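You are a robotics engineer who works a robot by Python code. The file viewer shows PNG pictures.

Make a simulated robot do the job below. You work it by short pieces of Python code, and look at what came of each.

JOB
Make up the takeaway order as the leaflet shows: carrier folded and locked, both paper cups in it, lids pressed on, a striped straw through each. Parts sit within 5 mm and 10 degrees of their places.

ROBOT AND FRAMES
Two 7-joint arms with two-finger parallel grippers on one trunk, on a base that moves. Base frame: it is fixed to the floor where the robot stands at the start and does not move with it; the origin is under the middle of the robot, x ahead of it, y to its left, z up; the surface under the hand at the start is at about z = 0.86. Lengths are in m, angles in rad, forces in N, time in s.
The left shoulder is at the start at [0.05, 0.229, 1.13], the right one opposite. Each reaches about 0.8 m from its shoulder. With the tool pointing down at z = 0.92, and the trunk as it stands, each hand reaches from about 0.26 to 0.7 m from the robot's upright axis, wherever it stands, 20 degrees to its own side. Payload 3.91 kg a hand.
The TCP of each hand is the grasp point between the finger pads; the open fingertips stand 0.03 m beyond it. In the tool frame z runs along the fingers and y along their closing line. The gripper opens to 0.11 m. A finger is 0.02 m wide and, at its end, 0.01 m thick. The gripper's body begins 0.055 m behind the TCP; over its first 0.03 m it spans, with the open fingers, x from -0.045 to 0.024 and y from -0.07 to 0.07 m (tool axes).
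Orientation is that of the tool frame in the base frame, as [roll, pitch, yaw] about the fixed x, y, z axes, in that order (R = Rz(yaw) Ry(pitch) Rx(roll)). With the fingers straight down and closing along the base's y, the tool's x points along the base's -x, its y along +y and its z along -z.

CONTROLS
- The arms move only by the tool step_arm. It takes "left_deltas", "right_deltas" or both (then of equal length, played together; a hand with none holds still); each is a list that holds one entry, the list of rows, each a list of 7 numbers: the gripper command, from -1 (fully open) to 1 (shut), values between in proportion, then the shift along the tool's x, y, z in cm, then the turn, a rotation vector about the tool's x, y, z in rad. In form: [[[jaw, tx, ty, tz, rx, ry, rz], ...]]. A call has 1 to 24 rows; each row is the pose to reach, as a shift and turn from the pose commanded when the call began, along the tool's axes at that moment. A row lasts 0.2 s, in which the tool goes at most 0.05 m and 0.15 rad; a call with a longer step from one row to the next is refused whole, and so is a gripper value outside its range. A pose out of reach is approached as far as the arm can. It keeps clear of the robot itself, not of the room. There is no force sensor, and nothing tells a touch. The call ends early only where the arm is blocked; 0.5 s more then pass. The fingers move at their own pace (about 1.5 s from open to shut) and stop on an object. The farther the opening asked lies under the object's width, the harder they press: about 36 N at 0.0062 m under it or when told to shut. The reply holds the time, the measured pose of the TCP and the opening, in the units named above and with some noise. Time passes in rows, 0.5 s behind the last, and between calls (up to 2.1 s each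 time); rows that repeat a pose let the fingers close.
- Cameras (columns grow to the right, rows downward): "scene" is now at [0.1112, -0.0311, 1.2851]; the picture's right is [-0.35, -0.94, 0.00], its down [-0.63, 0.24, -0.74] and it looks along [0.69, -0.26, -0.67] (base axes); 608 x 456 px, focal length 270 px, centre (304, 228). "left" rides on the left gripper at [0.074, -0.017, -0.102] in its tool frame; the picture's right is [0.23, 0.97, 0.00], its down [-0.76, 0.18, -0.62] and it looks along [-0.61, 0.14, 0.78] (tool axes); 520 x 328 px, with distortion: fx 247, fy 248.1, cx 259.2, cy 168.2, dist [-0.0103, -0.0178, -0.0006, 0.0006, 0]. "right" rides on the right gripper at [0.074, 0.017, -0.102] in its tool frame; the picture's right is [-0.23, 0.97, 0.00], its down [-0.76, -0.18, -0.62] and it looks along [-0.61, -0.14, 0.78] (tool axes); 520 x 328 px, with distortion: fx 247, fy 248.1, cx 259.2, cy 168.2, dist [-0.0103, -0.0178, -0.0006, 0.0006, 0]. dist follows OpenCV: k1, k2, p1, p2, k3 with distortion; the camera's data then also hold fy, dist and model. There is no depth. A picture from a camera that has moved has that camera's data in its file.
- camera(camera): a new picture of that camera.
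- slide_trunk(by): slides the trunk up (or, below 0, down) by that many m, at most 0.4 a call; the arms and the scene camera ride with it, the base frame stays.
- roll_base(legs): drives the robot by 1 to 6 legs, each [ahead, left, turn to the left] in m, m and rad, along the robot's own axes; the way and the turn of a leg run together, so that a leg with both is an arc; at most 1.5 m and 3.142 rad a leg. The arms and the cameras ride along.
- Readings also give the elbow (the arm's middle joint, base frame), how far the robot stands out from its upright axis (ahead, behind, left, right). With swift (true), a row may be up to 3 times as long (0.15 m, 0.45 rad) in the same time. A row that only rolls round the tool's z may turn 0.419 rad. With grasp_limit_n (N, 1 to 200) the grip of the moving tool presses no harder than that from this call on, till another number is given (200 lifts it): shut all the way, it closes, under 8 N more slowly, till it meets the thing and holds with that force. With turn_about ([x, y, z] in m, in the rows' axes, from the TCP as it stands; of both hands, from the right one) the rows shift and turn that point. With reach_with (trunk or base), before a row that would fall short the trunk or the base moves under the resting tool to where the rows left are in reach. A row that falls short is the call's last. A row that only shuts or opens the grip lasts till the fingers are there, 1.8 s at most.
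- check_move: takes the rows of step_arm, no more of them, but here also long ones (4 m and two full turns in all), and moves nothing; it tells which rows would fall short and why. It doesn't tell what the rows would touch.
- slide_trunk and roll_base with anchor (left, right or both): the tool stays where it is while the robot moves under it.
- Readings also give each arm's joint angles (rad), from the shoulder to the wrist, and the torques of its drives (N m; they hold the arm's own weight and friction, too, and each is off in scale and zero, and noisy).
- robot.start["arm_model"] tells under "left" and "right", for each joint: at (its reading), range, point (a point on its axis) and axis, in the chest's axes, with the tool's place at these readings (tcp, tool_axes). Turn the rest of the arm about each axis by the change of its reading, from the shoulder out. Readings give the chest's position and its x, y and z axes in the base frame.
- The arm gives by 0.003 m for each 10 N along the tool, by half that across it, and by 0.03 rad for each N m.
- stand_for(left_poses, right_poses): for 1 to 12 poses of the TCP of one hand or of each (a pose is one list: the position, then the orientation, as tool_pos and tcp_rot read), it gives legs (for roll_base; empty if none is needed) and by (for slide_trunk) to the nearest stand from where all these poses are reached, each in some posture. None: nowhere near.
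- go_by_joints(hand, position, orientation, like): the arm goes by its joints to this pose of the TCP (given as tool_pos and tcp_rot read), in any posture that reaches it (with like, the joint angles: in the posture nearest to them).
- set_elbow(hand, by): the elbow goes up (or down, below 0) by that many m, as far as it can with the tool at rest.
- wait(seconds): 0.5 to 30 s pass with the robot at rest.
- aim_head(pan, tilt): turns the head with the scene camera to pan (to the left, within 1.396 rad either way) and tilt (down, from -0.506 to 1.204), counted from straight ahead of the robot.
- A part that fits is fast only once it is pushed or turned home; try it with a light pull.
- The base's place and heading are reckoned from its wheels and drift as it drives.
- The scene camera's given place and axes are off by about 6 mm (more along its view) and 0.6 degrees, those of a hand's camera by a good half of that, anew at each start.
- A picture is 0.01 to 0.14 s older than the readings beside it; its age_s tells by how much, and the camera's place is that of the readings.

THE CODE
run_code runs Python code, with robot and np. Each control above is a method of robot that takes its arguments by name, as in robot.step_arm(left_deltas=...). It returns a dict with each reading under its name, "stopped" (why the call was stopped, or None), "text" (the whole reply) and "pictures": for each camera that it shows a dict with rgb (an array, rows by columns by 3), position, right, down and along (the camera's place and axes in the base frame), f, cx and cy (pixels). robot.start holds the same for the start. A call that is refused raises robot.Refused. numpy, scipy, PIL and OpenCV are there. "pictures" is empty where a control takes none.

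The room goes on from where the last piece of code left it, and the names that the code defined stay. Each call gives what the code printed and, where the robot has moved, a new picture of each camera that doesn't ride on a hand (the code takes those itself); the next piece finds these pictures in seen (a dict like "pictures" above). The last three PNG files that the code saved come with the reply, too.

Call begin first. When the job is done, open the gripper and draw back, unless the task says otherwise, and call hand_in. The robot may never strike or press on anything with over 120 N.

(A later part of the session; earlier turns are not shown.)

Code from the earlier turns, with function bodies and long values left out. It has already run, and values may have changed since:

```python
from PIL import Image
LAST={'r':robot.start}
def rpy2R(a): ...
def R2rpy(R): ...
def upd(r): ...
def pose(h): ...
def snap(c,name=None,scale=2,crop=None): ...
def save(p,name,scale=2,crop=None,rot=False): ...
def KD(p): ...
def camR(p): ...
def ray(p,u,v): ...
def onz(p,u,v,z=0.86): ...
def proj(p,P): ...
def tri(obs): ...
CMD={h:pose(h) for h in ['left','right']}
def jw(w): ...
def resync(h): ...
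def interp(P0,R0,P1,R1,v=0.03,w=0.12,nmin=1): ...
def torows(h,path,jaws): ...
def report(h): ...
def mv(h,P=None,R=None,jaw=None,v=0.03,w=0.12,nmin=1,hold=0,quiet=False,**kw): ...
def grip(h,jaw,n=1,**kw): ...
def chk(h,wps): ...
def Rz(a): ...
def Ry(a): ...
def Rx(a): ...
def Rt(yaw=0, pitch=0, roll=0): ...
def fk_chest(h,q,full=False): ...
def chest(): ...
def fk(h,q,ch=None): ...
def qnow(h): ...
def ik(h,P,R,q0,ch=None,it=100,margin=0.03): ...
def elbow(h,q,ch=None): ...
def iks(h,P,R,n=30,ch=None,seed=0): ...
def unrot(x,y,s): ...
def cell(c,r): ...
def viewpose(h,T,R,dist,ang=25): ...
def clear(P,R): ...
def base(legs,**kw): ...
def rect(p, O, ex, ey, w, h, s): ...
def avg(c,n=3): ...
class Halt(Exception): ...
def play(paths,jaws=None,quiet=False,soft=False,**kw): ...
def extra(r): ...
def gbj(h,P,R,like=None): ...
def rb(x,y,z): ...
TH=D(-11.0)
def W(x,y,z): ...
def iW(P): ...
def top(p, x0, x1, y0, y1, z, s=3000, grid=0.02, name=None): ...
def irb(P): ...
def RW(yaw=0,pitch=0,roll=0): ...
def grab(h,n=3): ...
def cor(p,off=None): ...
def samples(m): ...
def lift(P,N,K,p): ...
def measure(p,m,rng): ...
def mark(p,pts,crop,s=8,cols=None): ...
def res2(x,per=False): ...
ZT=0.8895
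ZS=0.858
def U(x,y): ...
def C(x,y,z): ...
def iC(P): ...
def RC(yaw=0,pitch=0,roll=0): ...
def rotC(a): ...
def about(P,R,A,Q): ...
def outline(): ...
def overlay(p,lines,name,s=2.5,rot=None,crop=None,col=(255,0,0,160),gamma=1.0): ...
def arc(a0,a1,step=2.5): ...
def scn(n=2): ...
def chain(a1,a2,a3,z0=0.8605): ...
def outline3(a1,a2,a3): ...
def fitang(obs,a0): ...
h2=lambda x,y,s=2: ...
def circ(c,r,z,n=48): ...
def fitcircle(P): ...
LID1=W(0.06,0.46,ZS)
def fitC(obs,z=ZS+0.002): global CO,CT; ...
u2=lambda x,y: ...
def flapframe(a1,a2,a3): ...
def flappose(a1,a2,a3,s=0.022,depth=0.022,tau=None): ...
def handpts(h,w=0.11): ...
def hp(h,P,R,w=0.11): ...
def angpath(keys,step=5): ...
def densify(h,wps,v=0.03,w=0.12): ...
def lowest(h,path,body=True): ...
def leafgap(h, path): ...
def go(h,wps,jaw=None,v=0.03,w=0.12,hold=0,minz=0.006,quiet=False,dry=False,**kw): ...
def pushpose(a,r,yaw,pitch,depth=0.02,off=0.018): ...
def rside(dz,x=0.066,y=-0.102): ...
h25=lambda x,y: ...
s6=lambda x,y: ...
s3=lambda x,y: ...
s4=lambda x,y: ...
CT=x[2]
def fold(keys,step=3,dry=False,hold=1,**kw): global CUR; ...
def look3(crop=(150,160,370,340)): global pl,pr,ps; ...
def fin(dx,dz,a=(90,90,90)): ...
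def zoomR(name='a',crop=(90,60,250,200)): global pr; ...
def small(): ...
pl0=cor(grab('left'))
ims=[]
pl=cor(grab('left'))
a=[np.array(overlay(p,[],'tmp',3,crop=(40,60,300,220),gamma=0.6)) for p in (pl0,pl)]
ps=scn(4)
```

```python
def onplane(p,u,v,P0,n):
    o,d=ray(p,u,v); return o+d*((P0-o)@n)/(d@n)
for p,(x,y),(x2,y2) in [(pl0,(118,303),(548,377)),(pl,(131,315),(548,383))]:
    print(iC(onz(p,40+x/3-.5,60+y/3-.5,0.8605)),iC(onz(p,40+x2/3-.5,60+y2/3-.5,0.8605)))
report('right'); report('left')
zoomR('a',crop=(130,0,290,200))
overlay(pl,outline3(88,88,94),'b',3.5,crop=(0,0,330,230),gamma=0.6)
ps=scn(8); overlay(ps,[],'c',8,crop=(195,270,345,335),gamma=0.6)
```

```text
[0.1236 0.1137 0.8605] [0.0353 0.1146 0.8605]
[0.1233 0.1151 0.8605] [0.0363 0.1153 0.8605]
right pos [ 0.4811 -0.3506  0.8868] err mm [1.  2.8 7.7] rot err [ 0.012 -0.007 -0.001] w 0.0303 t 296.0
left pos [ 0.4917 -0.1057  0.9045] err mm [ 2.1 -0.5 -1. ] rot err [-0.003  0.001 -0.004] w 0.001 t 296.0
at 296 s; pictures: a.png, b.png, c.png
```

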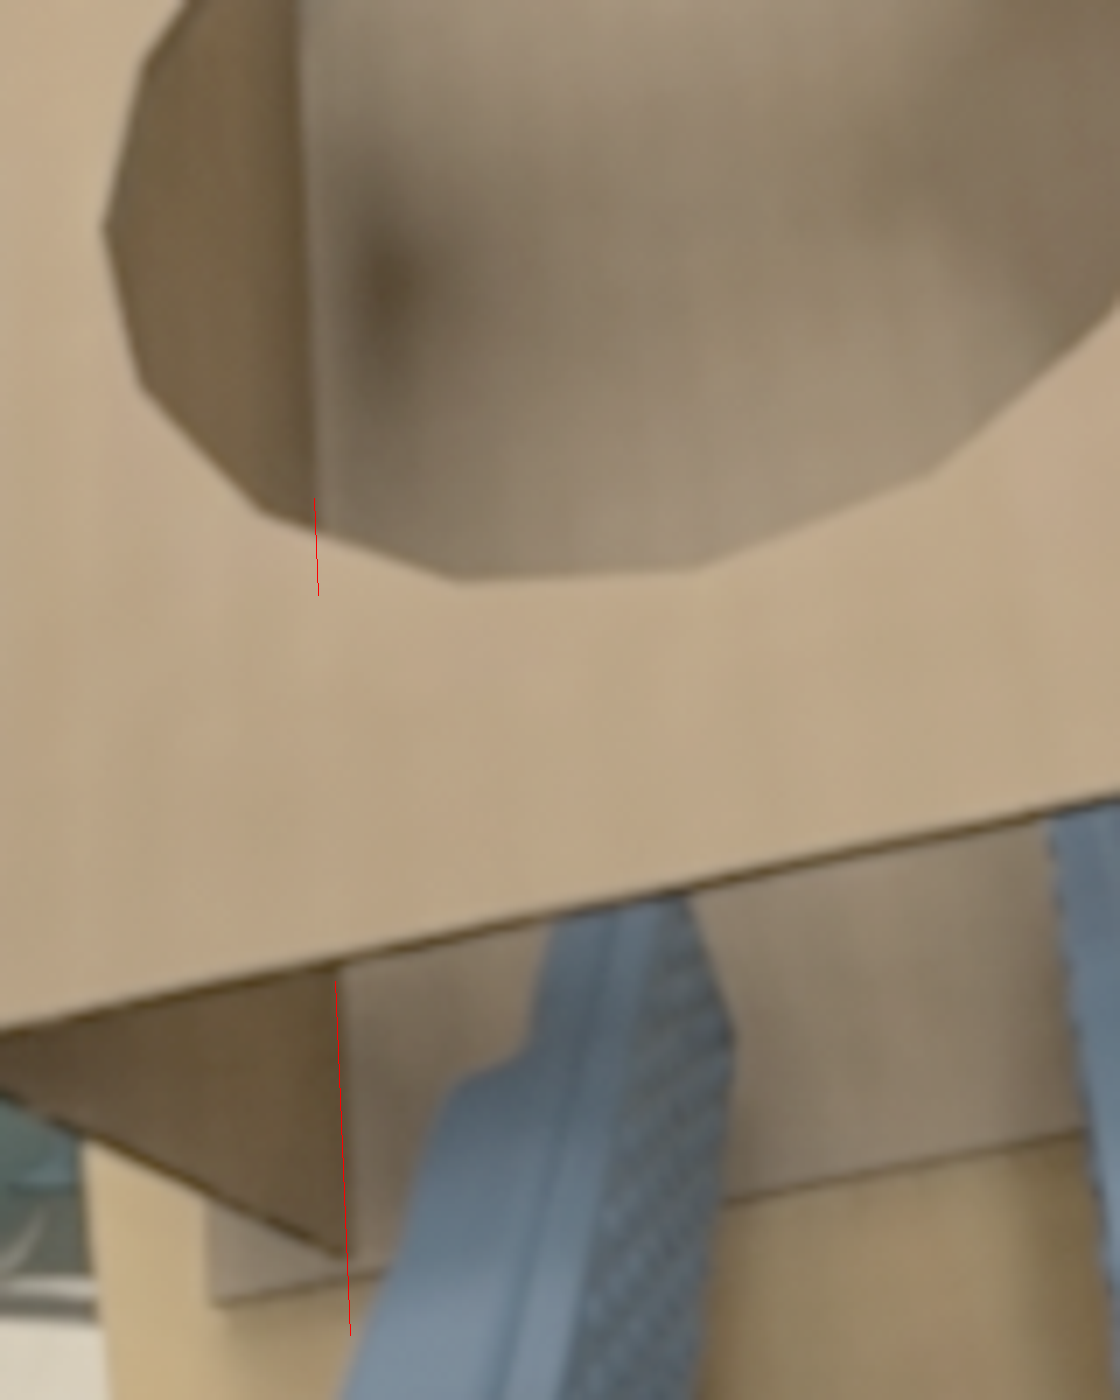

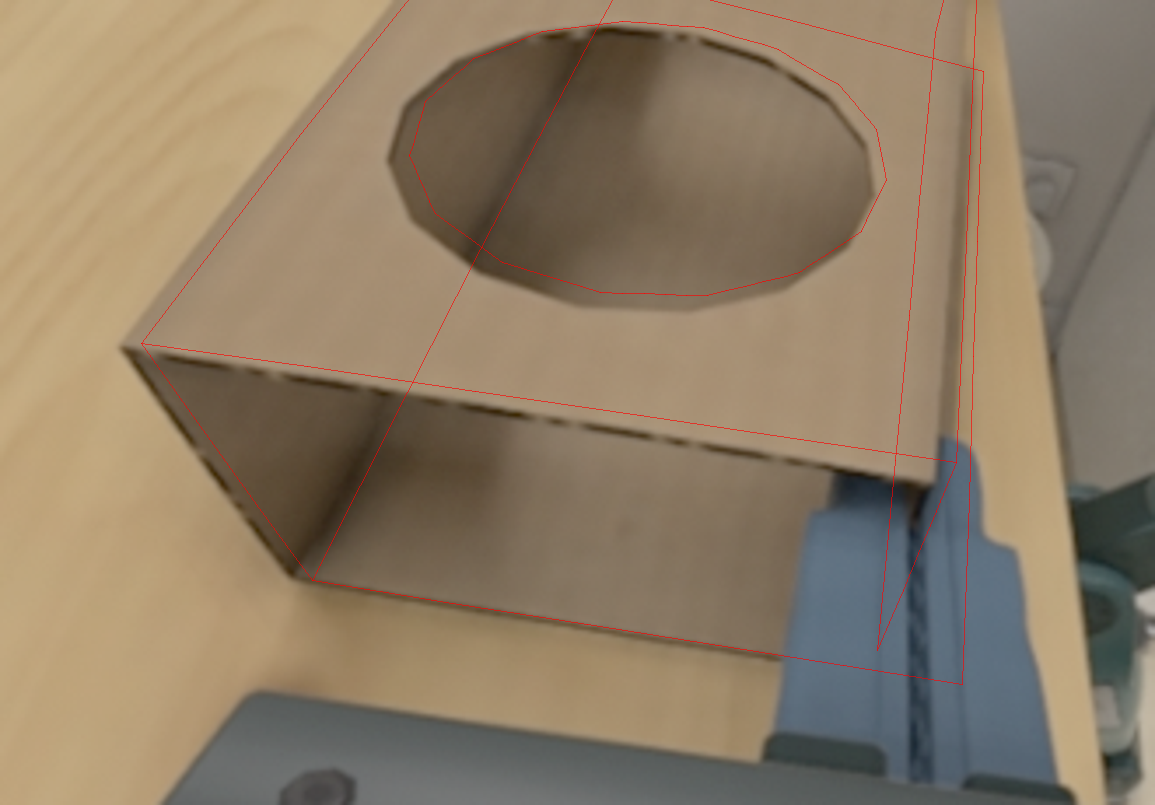

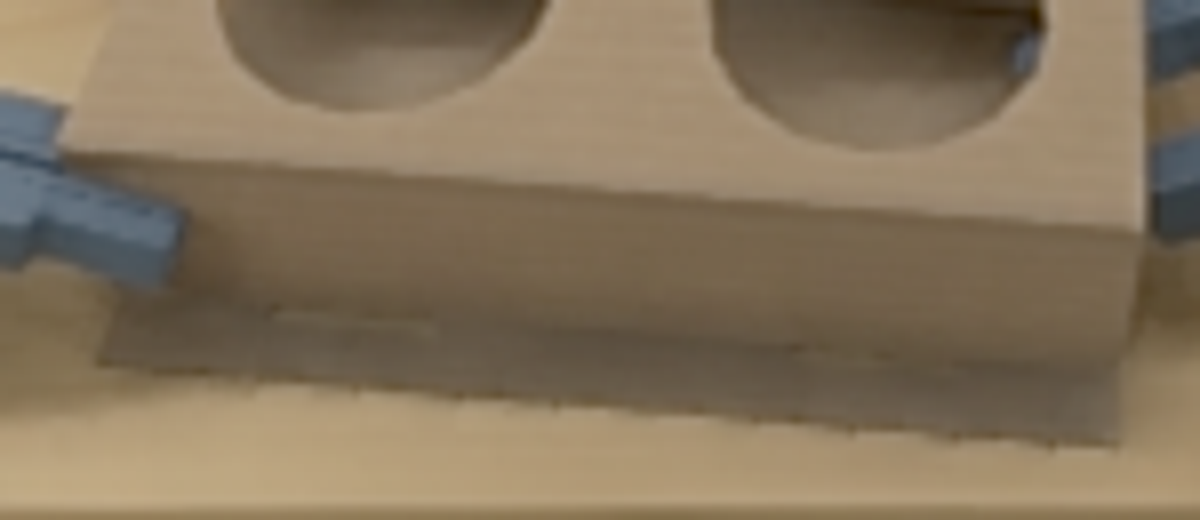

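```python
ims=[]
go('left',[fin(-0.005,0.009)],quiet=True,minz=0.003)
for dx in [-0.003,-0.0015,0.0,0.001,0.002,0.003,0.004,0.0055,0.007]:
    go('left',[fin(dx,0.009)],v=0.004,minz=0.003,quiet=True)
    go('left',[fin(dx,0.001)],v=0.002,hold=1,minz=0.003,quiet=True); P,R=pose('left')
    print(dx,iC(P+R@[0,0,0.018]),LAST['r']['left_joint torques'][4:6],iC(pose('right')[0])); ims.append(small())
    go('left',[fin(dx,0.009)],v=0.004,minz=0.003,quiet=True)
Image.fromarray(np.vstack([np.hstack(ims[i:i+3]) for i in (0,3,6)])).save('b.png')
```

```text
-0.003 [0.0148 0.1055 0.8956] [-0.96, -0.97] [ 0.0708 -0.1175  0.8869]
-0.0015 [0.0152 0.1054 0.8947] [-0.97, -1.01] [ 0.0707 -0.1175  0.8869]
0.0 [0.0185 0.104  0.895 ] [-0.47, -0.82] [ 0.0708 -0.1174  0.8869]
0.001 [0.0193 0.1044 0.8949] [-0.6, -0.13] [ 0.071  -0.1174  0.8869]
0.002 [0.0193 0.1054 0.8957] [-1.03, -0.42] [ 0.0708 -0.1174  0.8869]
0.003 [0.0203 0.1054 0.895 ] [-0.88, -0.89] [ 0.0708 -0.1174  0.8869]
0.004 [0.0219 0.1055 0.8945] [-0.87, -0.89] [ 0.0707 -0.1174  0.8869]
0.0055 [0.0226 0.1051 0.8967] [-0.96, -0.97] [ 0.0707 -0.1174  0.8869]
0.007 [0.0249 0.1037 0.8942] [-1.01, -1.02] [ 0.0707 -0.1174  0.8869]
at 318 s; pictures: scene, tmp.png, b.png
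```

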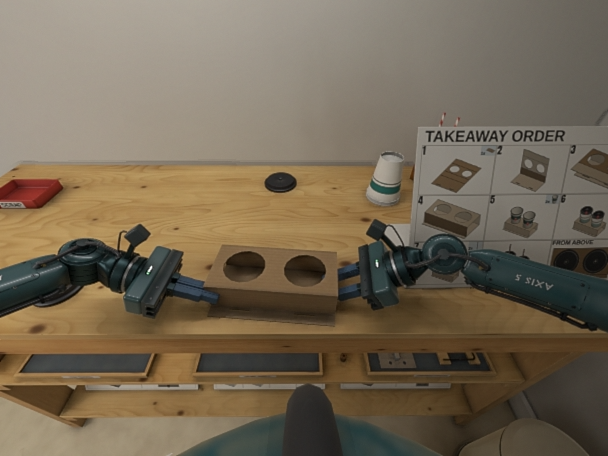

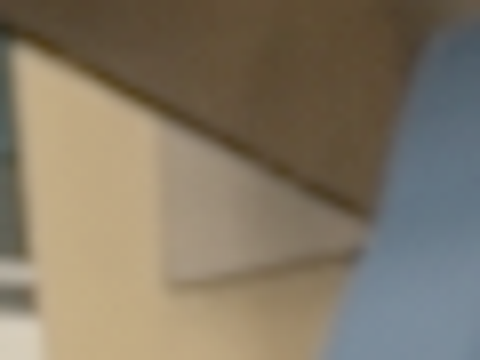

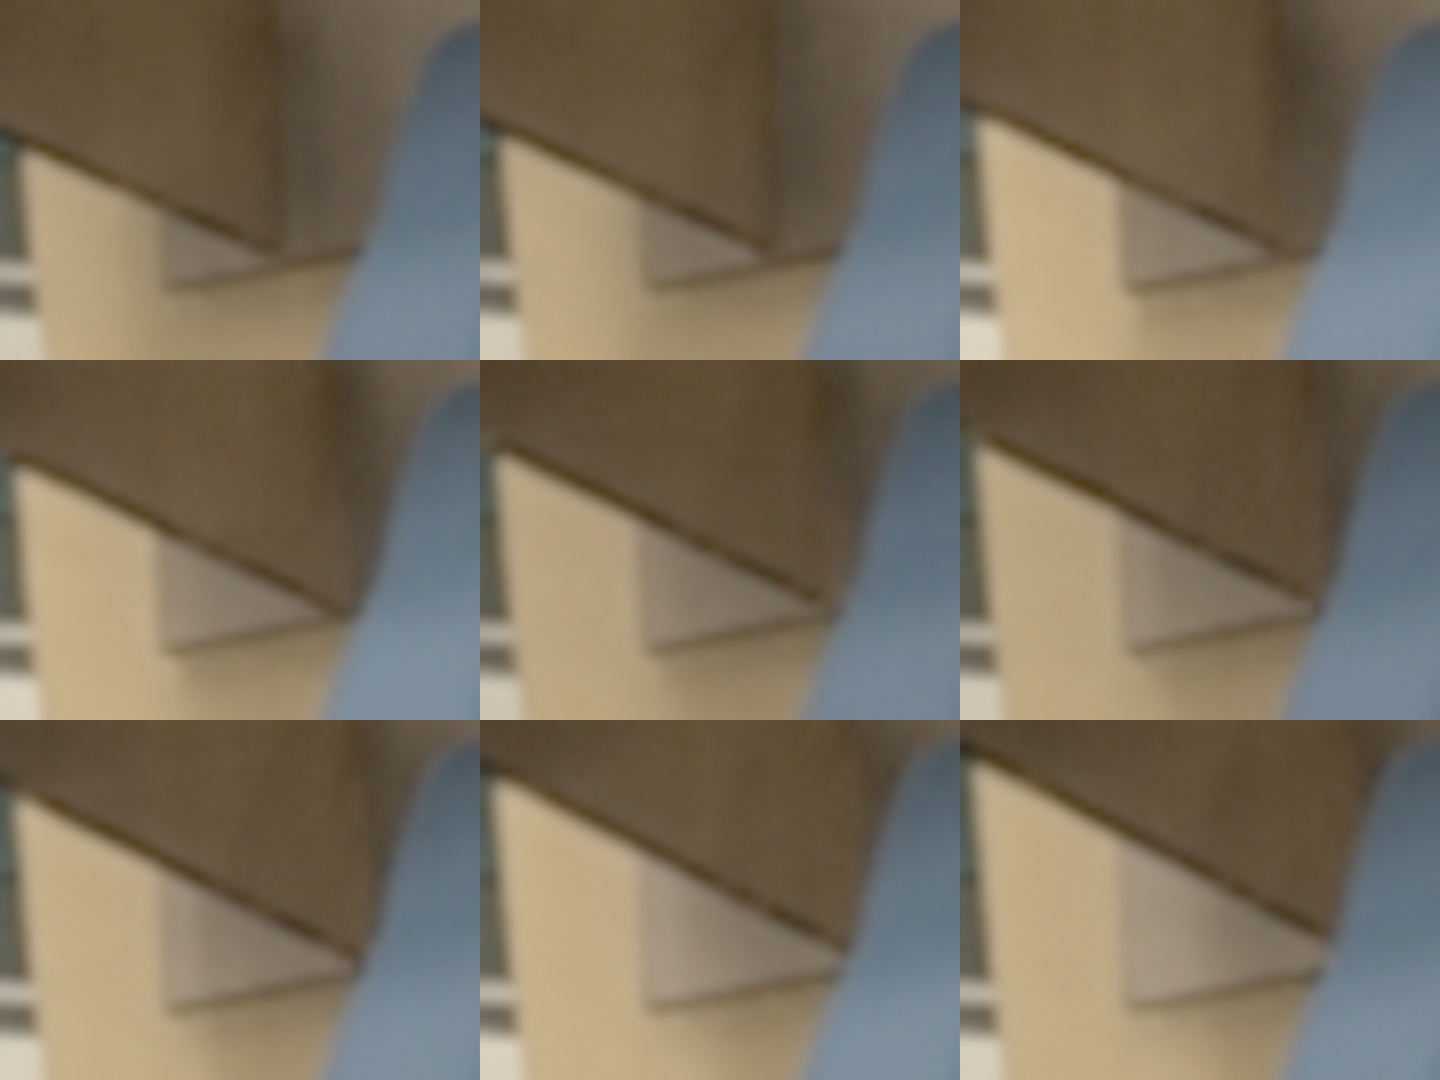

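```python
ims=[]
go('left',[fin(-0.003,0.009)],v=0.004,quiet=True,minz=0.003); go('left',[fin(0.0003,0.009)],v=0.002,quiet=True,minz=0.003)
for dz in [0.001,-0.003,-0.007]:
    go('left',[fin(0.0003,dz)],v=0.002,hold=2,minz=0.002,quiet=True); P,R=pose('left')
    print(dz,iC(P+R@[0,0,0.018]),LAST['r']['left_joint torques'][4:6],iC(pose('right')[0])); ims.append(small())
Image.fromarray(np.hstack(ims)).save('b.png')
```

```text
0.001 [0.0178 0.1052 0.8939] [-0.6, -0.81] [ 0.0709 -0.1174  0.8868]
-0.003 [0.0179 0.1052 0.8938] [-2.32, -1.48] [ 0.0704 -0.1176  0.8869]
-0.007 [0.018  0.1051 0.8937] [-3.97, -2.08] [ 0.0701 -0.1186  0.8854]
at 323 s; pictures: scene, tmp.png, b.png
```

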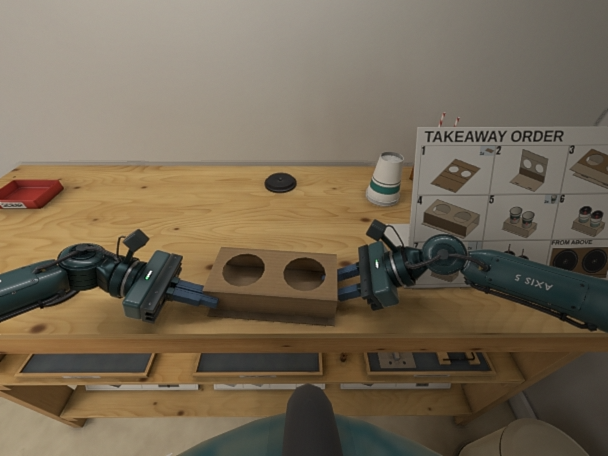

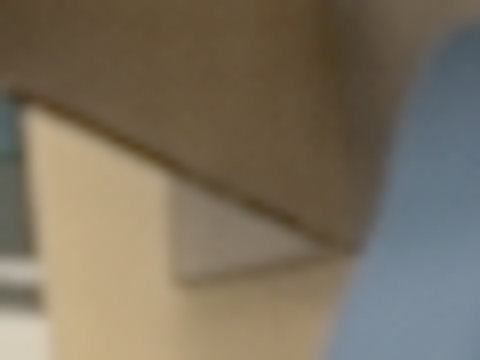

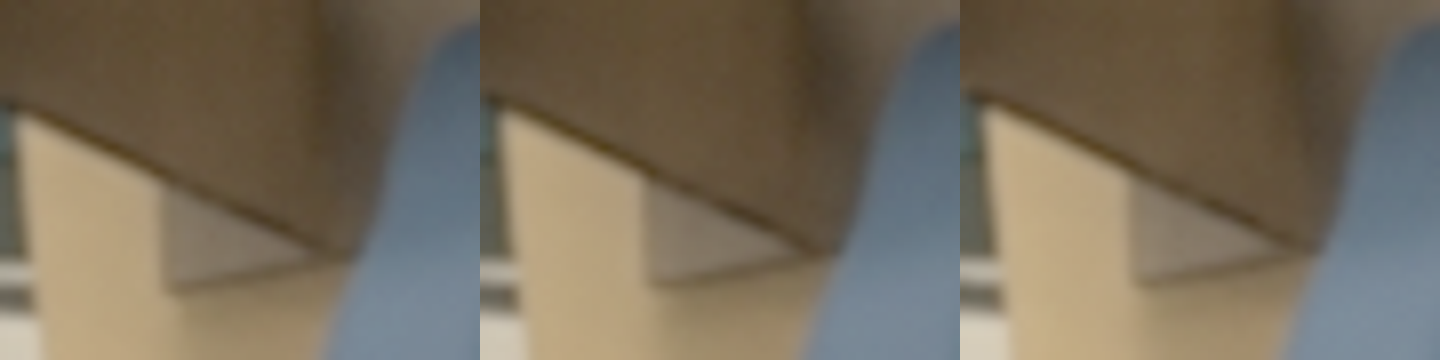

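```python
go('left',[fin(0.0008,0.0015)],v=0.003,hold=1,minz=0.002)
grip('left',jw(0.014),3); upd(robot.wait(seconds=1.0))
a=small()
P,R=CMD['left']; go('left',[(P+Rz(TH+CT)@np.array([0,0.04,0.004]),R)],v=0.008,hold=1,minz=0.002)
b=small(); Image.fromarray(np.hstack([a,b])).save('b.png')
CUR=np.array([90,90,90.]); pl=cor(grab('left')); overlay(pl,outline3(*CUR),'a',2.5,gamma=0.7)
ps=scn(4); overlay(ps,[],'c',6,crop=(185,235,365,335),gamma=0.6)
```

```text
left pos [ 0.489  -0.1055  0.8998] err mm [ 0.6 -0.6  0.8] rot err [-0.011 -0.002 -0.   ] w 0.001 t 323.7
left pos [ 0.4891 -0.1061  0.896 ] err mm [ 0.7 -1.2 -3. ] rot err [-0.003 -0.004  0.01 ] w 0.0139 t 324.7
left pos [ 0.4995 -0.0677  0.9018] err mm [ 1.2 -1.5 -1.2] rot err [-0.003 -0.004  0.01 ] w 0.0139 t 327.4
at 327 s; pictures: scene, b.png, a.png, c.png
```

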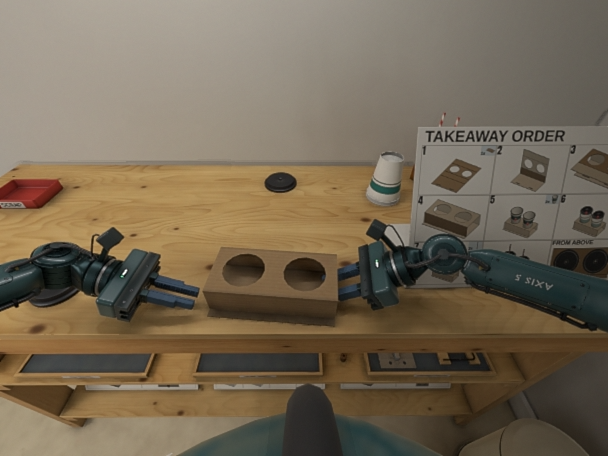

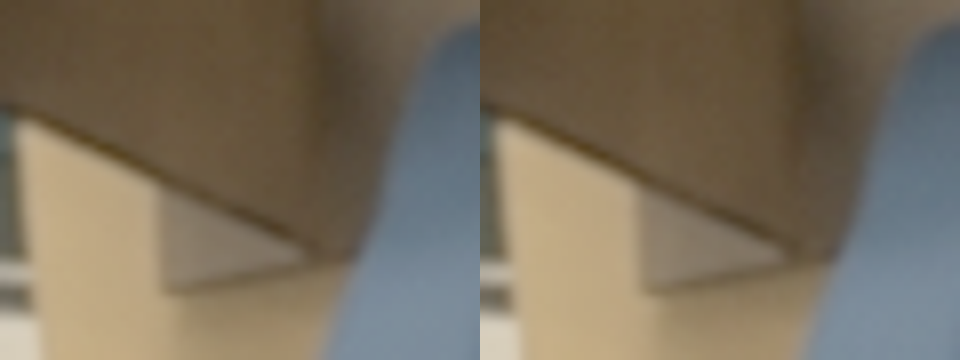

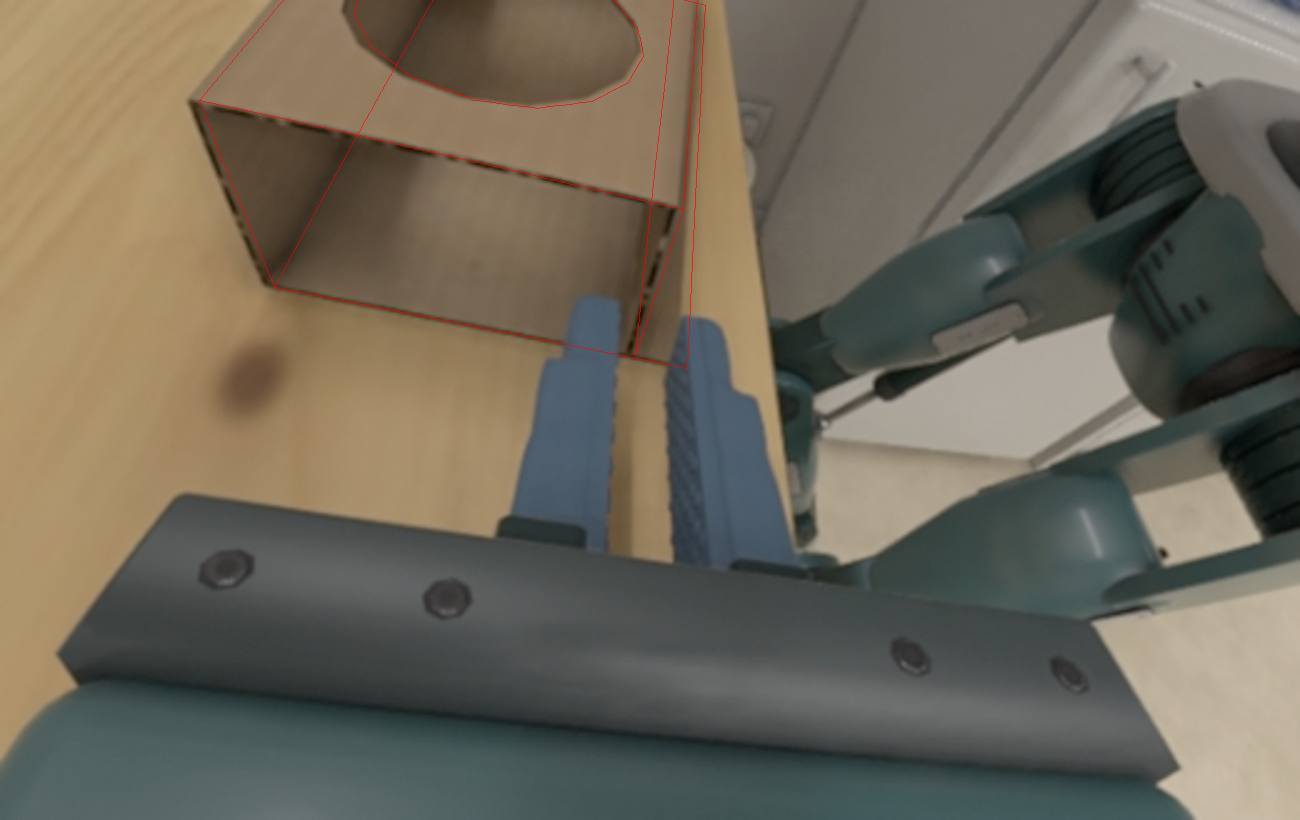

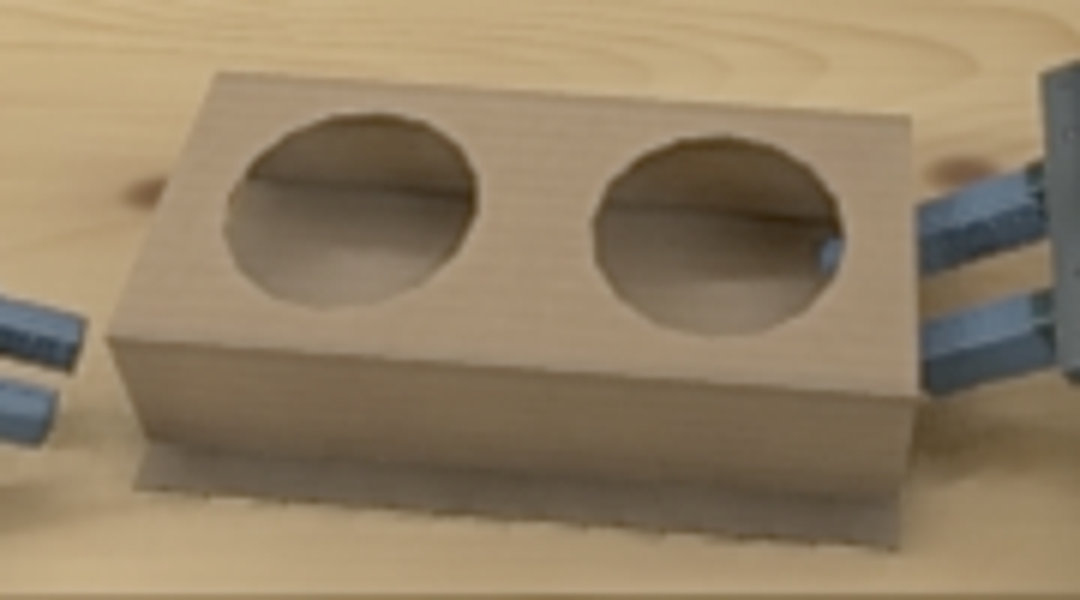

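```python
mv('right',*rside(0.005,x=0.07),v=0.004,quiet=True); mv('right',*rside(0.008,x=0.07,y=-0.145),v=0.01,quiet=True)
P,R=CMD['left']; go('left',[(P+Rz(TH+CT)@np.array([-0.017,-0.008,0.0]),R)],jaw=-1,v=0.008,hold=6,minz=0.002)
pl=cor(grab('left',6)); overlay(pl,[],'a',9,crop=(225,60,335,170),gamma=0.6)
go('right',[rside(0.03,x=0.01,y=-0.15)],jaw=-1,hold=6)
pr=cor(grab('right',6)); overlay(pr,[],'b',6,crop=(180,0,380,150),gamma=0.6)
```

```text
left pos [ 0.481  -0.0706  0.9006] err mm [ 1.1 -0.9 -2.4] rot err [-0.003 -0.004  0.011] w 0.1098 t 331.9
right pos [ 0.4083 -0.3842  0.917 ] err mm [-0.5  1.4 -0.1] rot err [-0.003 -0.003 -0.005] w 0.1101 t 333.8
at 334 s; pictures: scene, a.png, b.png
```

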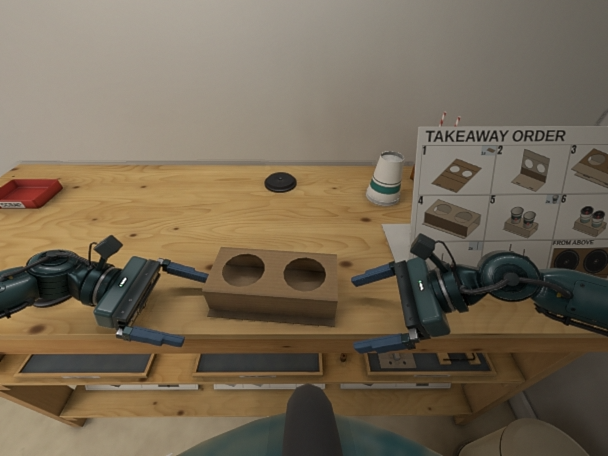

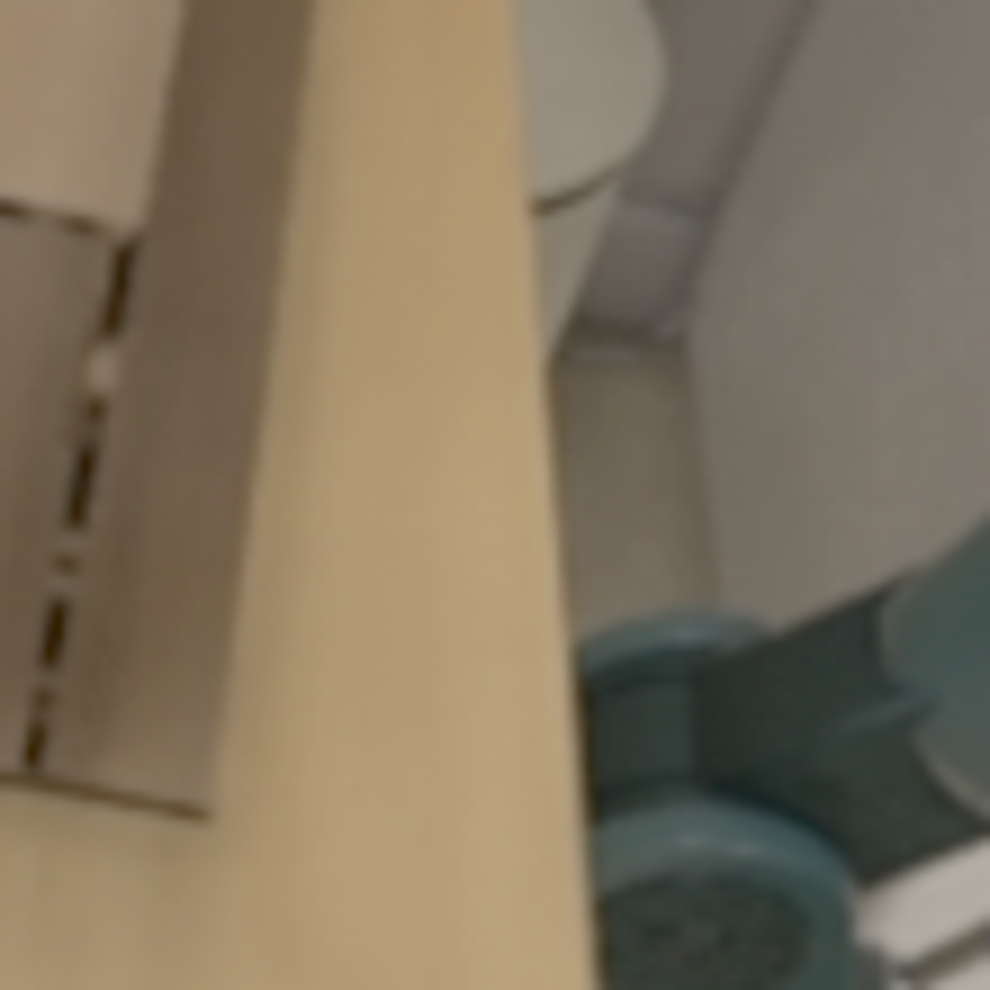

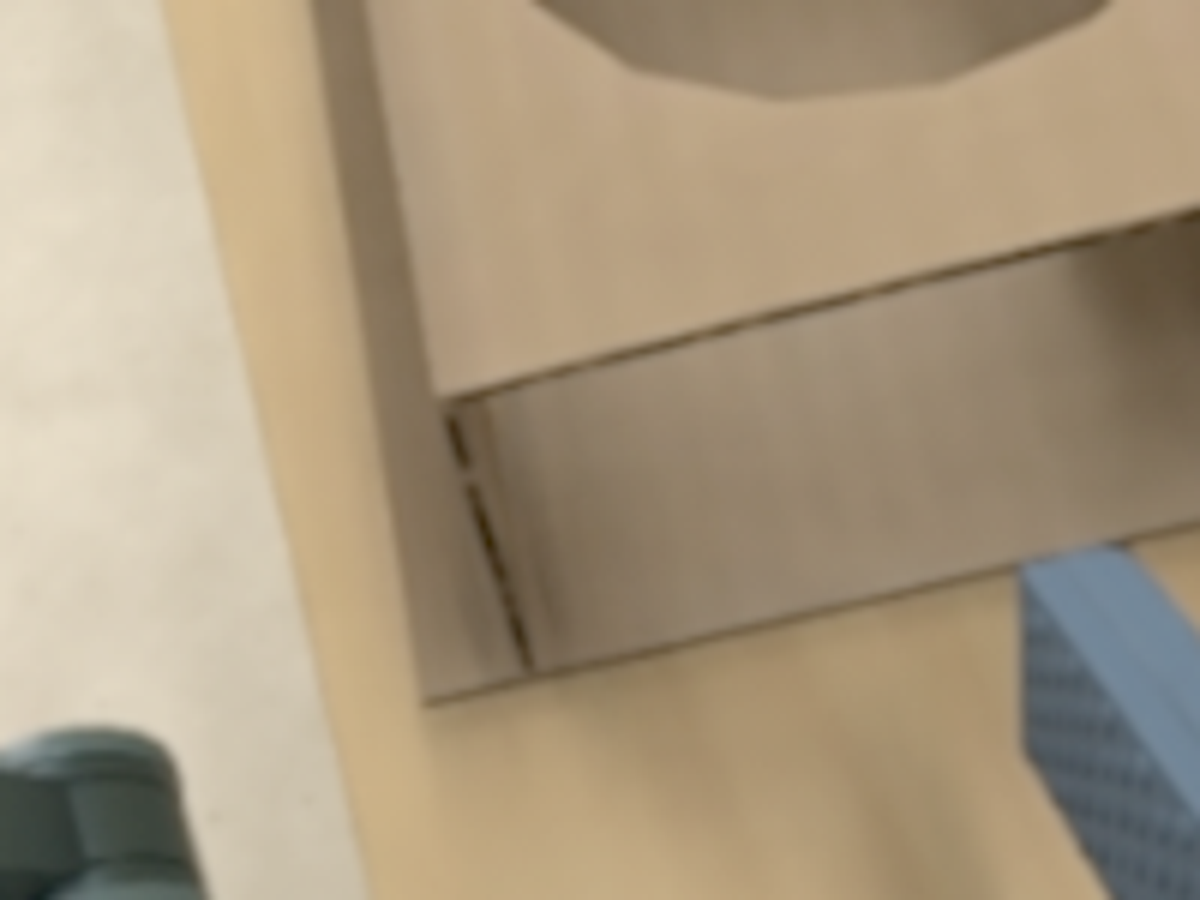

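```python
P,R=CMD['right']; go('right',[(P+Rz(TH)@np.array([0,-0.02,0.08]),R),(W(0.0,-0.16,1.08),RW(-90,-10)),(W(0.0,-0.16,1.1),RW(-90,0))],quiet=True)
P,R=CMD['left']; go('left',[(P+Rz(TH)@np.array([0,0.04,0.01]),R),(P+Rz(TH)@np.array([0,0.08,0.09]),R),(W(0.03,0.36,1.02),RW(80,-10)),(W(0.06,0.46,0.95),RW(40,0))],hold=2); print(qnow('left'))
pl=cor(grab('left'))
def darkblob(p,guess,z,thr=70,rmax=0.07):
    # top view mask of the dark lid, circle fit
    s=2000; img=rect(p,np.array([guess[0]+rmax,guess[1]+rmax,z]),np.array([0,-1.,0]),np.array([-1.,0,0]),2*rmax,2*rmax,s); return img
overlay(pl,[circ(LID1,0.048,ZS+0.001),circ(LID1,0.004,0.8732)],'a',5,crop=(160,0,360,170),gamma=0.6)
upd(robot.aim_head(pan=1.39,tilt=0.5)); save(scn(1),'b',1.5); upd(robot.aim_head(pan=0,tilt=0.75))
```

```text
left pos [0.5907 0.187  0.9456] err mm [ 1.   1.9 -4.4] rot err [-0.004  0.006  0.006] w 0.1098 t 341.2
[ 1.157  1.318 -1.108  1.55  -1.667  1.632 -2.251]
at 345 s; pictures: scene, a.png, b.png
```

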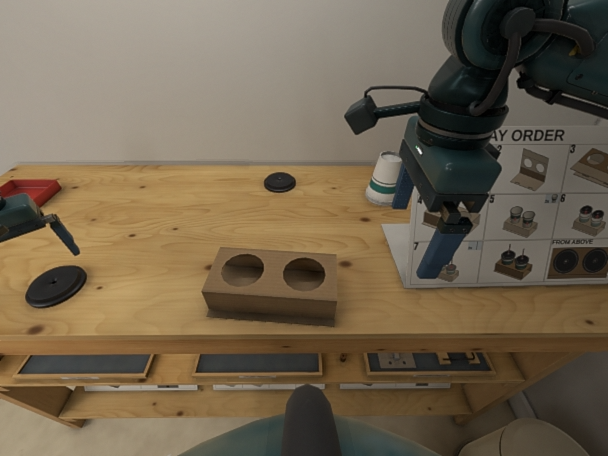

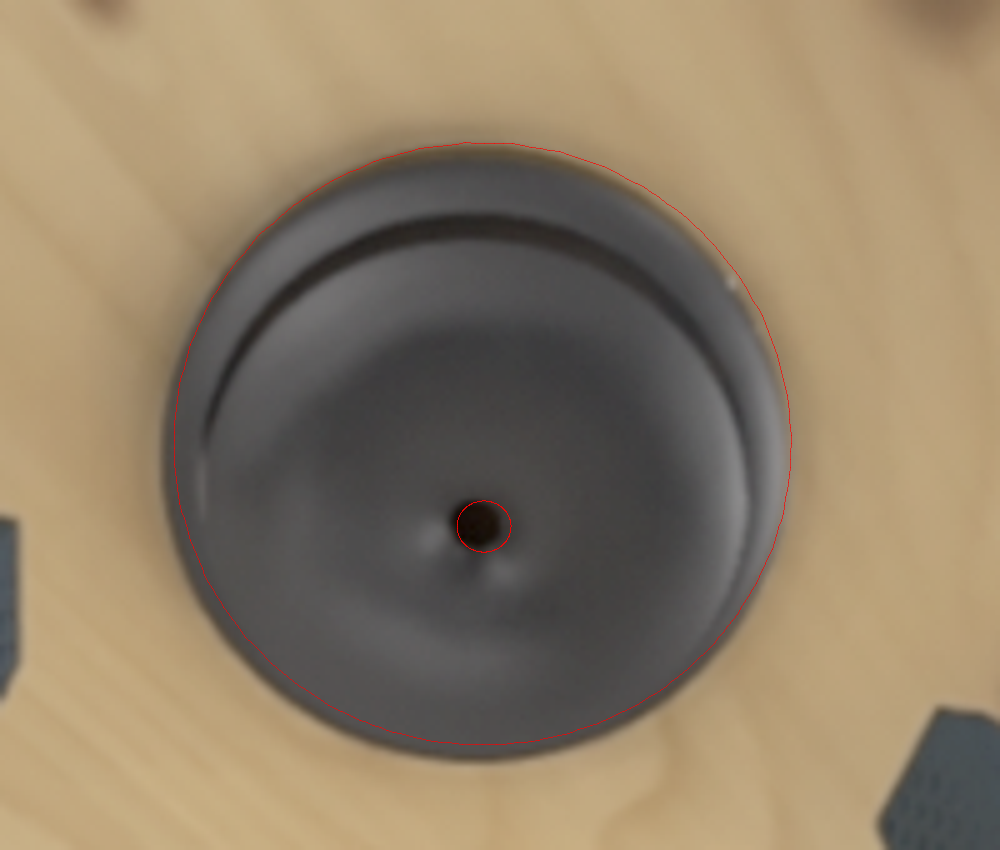

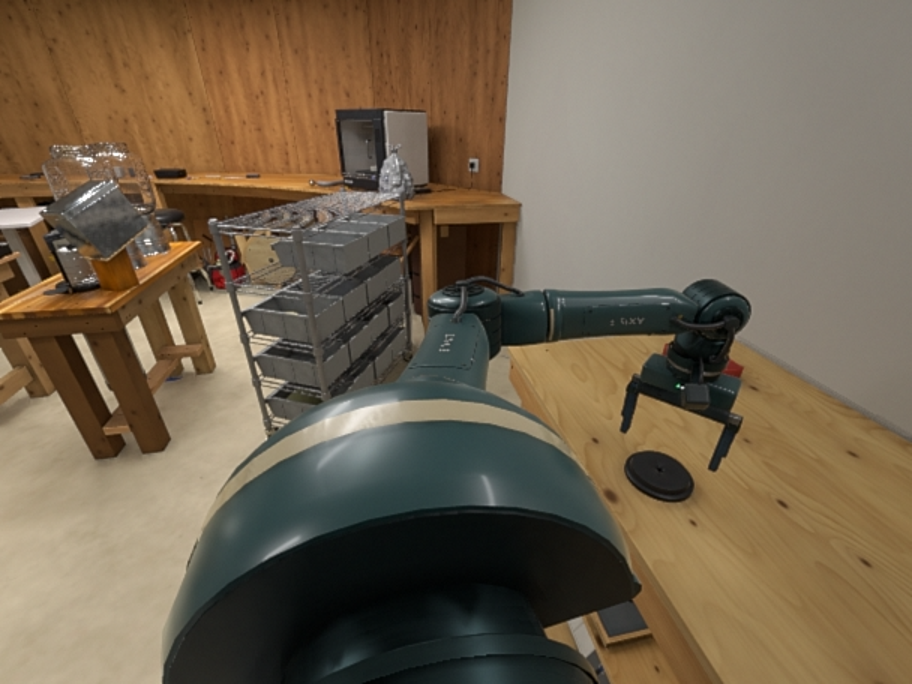

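```python
def settle(h,n=1,quiet=False):
    T=CMD[h]
    for _ in range(n):
        resync(h); play({h:[T,T]},quiet=True)
    if not quiet: report(h)
X=onz(pl,160+477/5-.5,523/5-.5,0.8732); print(iW(X))
settle('left'); go('left',[([X[0],X[1],0.905],None)],quiet=True); settle('left')
go('left',[([X[0],X[1],ZT+0.002],None)],v=0.008,hold=1)
grip('left',1,grasp_limit_n=8); grip('left',1,1)
go('left',[([X[0],X[1],0.92],None),(W(0.03,0.27,0.92),RW(30,0))],v=0.015,quiet=True); settle('left')
go('left',[(W(0.03,0.27,0.8915),None)],v=0.008,hold=1); grip('left',-1,2); go('left',[(W(0.03,0.27,0.96),None)],hold=1)
LID1=W(0.03,0.27,ZS); pl=cor(grab('left')); overlay(pl,[circ(LID1,0.048,ZS+0.001),circ(LID1,0.004,0.8732)],'a',2)
```

```text
[0.0605 0.4589 0.8732]
left pos [0.5891 0.1846 0.9514] err mm [-0.6 -0.5  1.4] rot err [ 0.002 -0.007  0.001] w 0.1098 t 345.5
left pos [0.5902 0.183  0.9057] err mm [ 0.3 -0.9  0.7] rot err [ 0.003  0.002 -0.001] w 0.1098 t 347.0
left pos [0.5892 0.1831 0.8906] err mm [-0.7 -0.8 -0.9] rot err [ 0.002  0.003 -0.001] w 0.1098 t 347.8
left pos [0.5892 0.1832 0.8905] err mm [-0.7 -0.7 -1. ] rot err [ 0.005  0.003 -0.001] w 0.0962 t 349.2
left pos [0.5892 0.1832 0.8905] err mm [-0.7 -0.7 -1. ] rot err [ 0.005  0.003 -0.001] w 0.0962 t 349.5
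left pos [0.5248 0.0037 0.9209] err mm [ 0.8 -0.6  0.9] rot err [ 0.005 -0.    -0.003] w 0.0962 t 353.5
left pos [0.5252 0.0031 0.8921] err mm [ 1.2 -1.2  0.6] rot err [ 0.006 -0.    -0.003] w 0.0962 t 354.7
left pos [0.5252 0.0031 0.892 ] err mm [ 1.2 -1.2  0.5] rot err [ 0.005 -0.    -0.003] w 0.1098 t 355.5
left pos [0.5246 0.0025 0.9605] err mm [ 0.6 -1.8  0.5] rot err [ 0.005 -0.    -0.003] w 0.1098 t 356.8
at 357 s; pictures: scene, a.png
```

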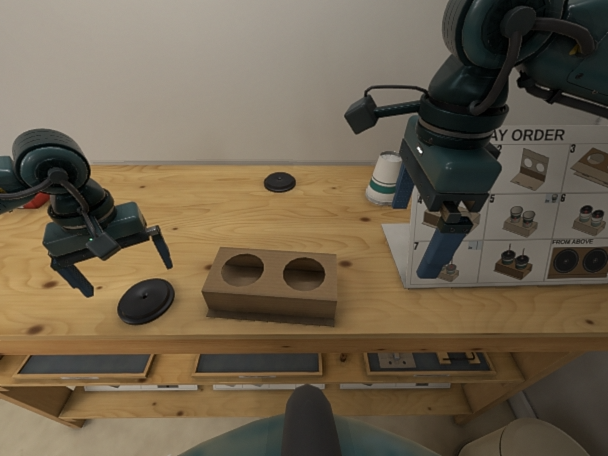

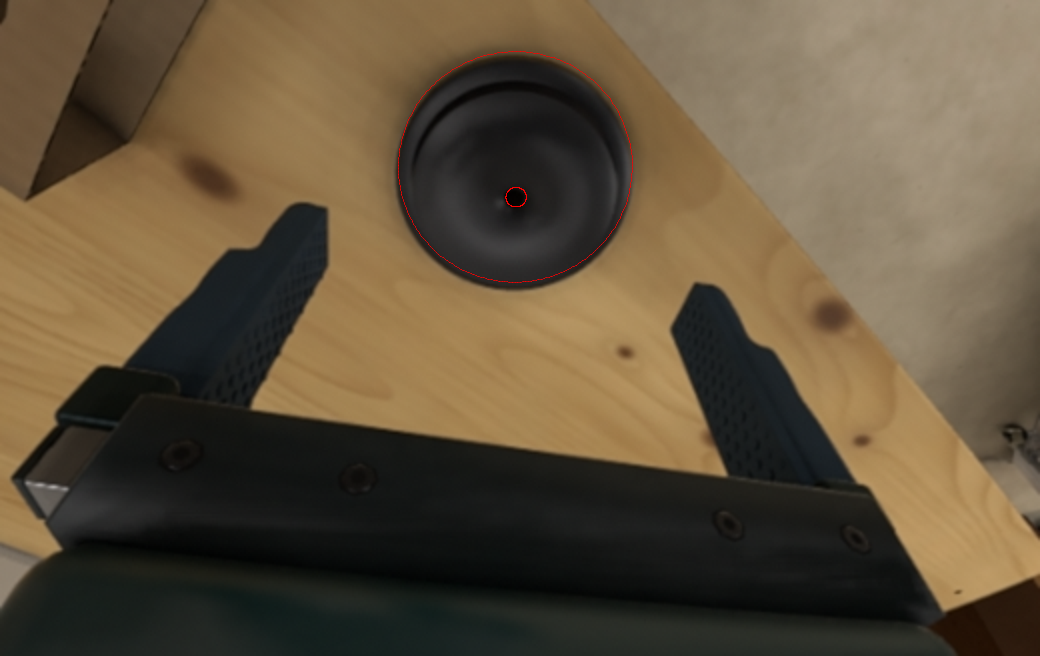

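```python
go('left',[(W(0.03,0.22,1.10),RW(30,5))],quiet=True)
go('right',[(W(0.04,-0.15,1.15),RW(-60,5))],quiet=True)
upd(robot.aim_head(pan=-0.3,tilt=0.75))
for a in [0.15,0.15,0.2,0.2]:
    t0=LAST['r']['t']; base([[0,0,a]]); print(LAST['r']['t']-t0,extra(LAST['r']))
    if LAST['r']['stopped']: break
upd(robot.aim_head(pan=-0.7,tilt=0.75))
def shoulder(h): return iW(chest()[1]@fk_chest(h,qnow(h),True)[2][1]+chest()[0])
print(iW(rb(0,0,0)),shoulder('left'),shoulder('right'))
```

```text
None [0.0781, -0.214, -0.019] [0.079, -0.2138, 1.1525] [0.47, 0.295, 0.54, 0.443]
1.1999999999999886 
None [0.0803, -0.2128, 0.133] [0.0792, -0.2142, 1.1525] [0.47, 0.295, 0.539, 0.443]
1.1999999999999886 
None [0.0787, -0.2133, 0.333] [0.079, -0.2136, 1.1525] [0.47, 0.295, 0.54, 0.443]
1.400000000000034 
None [0.0754, -0.2156, 0.534] [0.0793, -0.2141, 1.1525] [0.47, 0.295, 0.539, 0.444]
1.3000000000000114 
[-0.3684 -0.0315  0.    ] [-0.4798  0.1754  1.1525] [-0.1756 -0.167   1.1525]
at 367 s; pictures: scene
```

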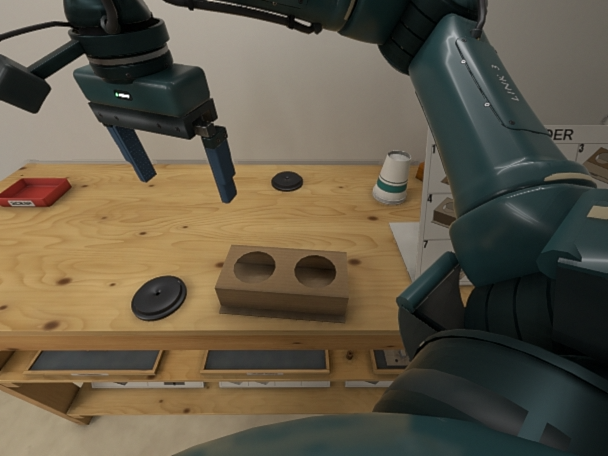

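```python
print(qnow('right'),iW(pose('right')[0]),iW(pose('left')[0]))
go('right',[(W(0.25,0.08,1.08),RW(5,15)),(W(0.41,0.046,0.96),RW(10,30))],hold=2); settle('right'); print(qnow('right'),iW(LAST['r']['right_elbow']))
pr=cor(grab('right')); L2=W(0.435,0.055,ZS); overlay(pr,[circ(L2,0.048,ZS+0.001),circ(L2,0.004,0.8732)],'a',2.5)
ps=scn(3); overlay(ps,outline3(90,90,90)+[circ(LID1,0.048,ZS+0.001),circ(L2,0.048,ZS+0.001)],'b',3,crop=(110,130,450,340))
```

```text
[ 2.061  0.595 -1.566  1.803 -1.171  1.803 -0.833] [0.0214 0.1432 1.1494] [-0.226  0.417  1.1  ]
right pos [ 0.8525 -0.2891  0.9602] err mm [-1.7 -1.   0.2] rot err [-0.003  0.005  0.003] w 0.1101 t 371.1
right pos [ 0.8538 -0.2869  0.9595] err mm [-0.4  1.2 -0.5] rot err [ 0.    -0.003 -0.005] w 0.1101 t 372.0
[ 1.621  0.906 -1.756  1.161 -1.901  1.103 -2.215] [ 0.1335 -0.2025  1.1584]
at 372 s; pictures: scene, a.png, b.png
```

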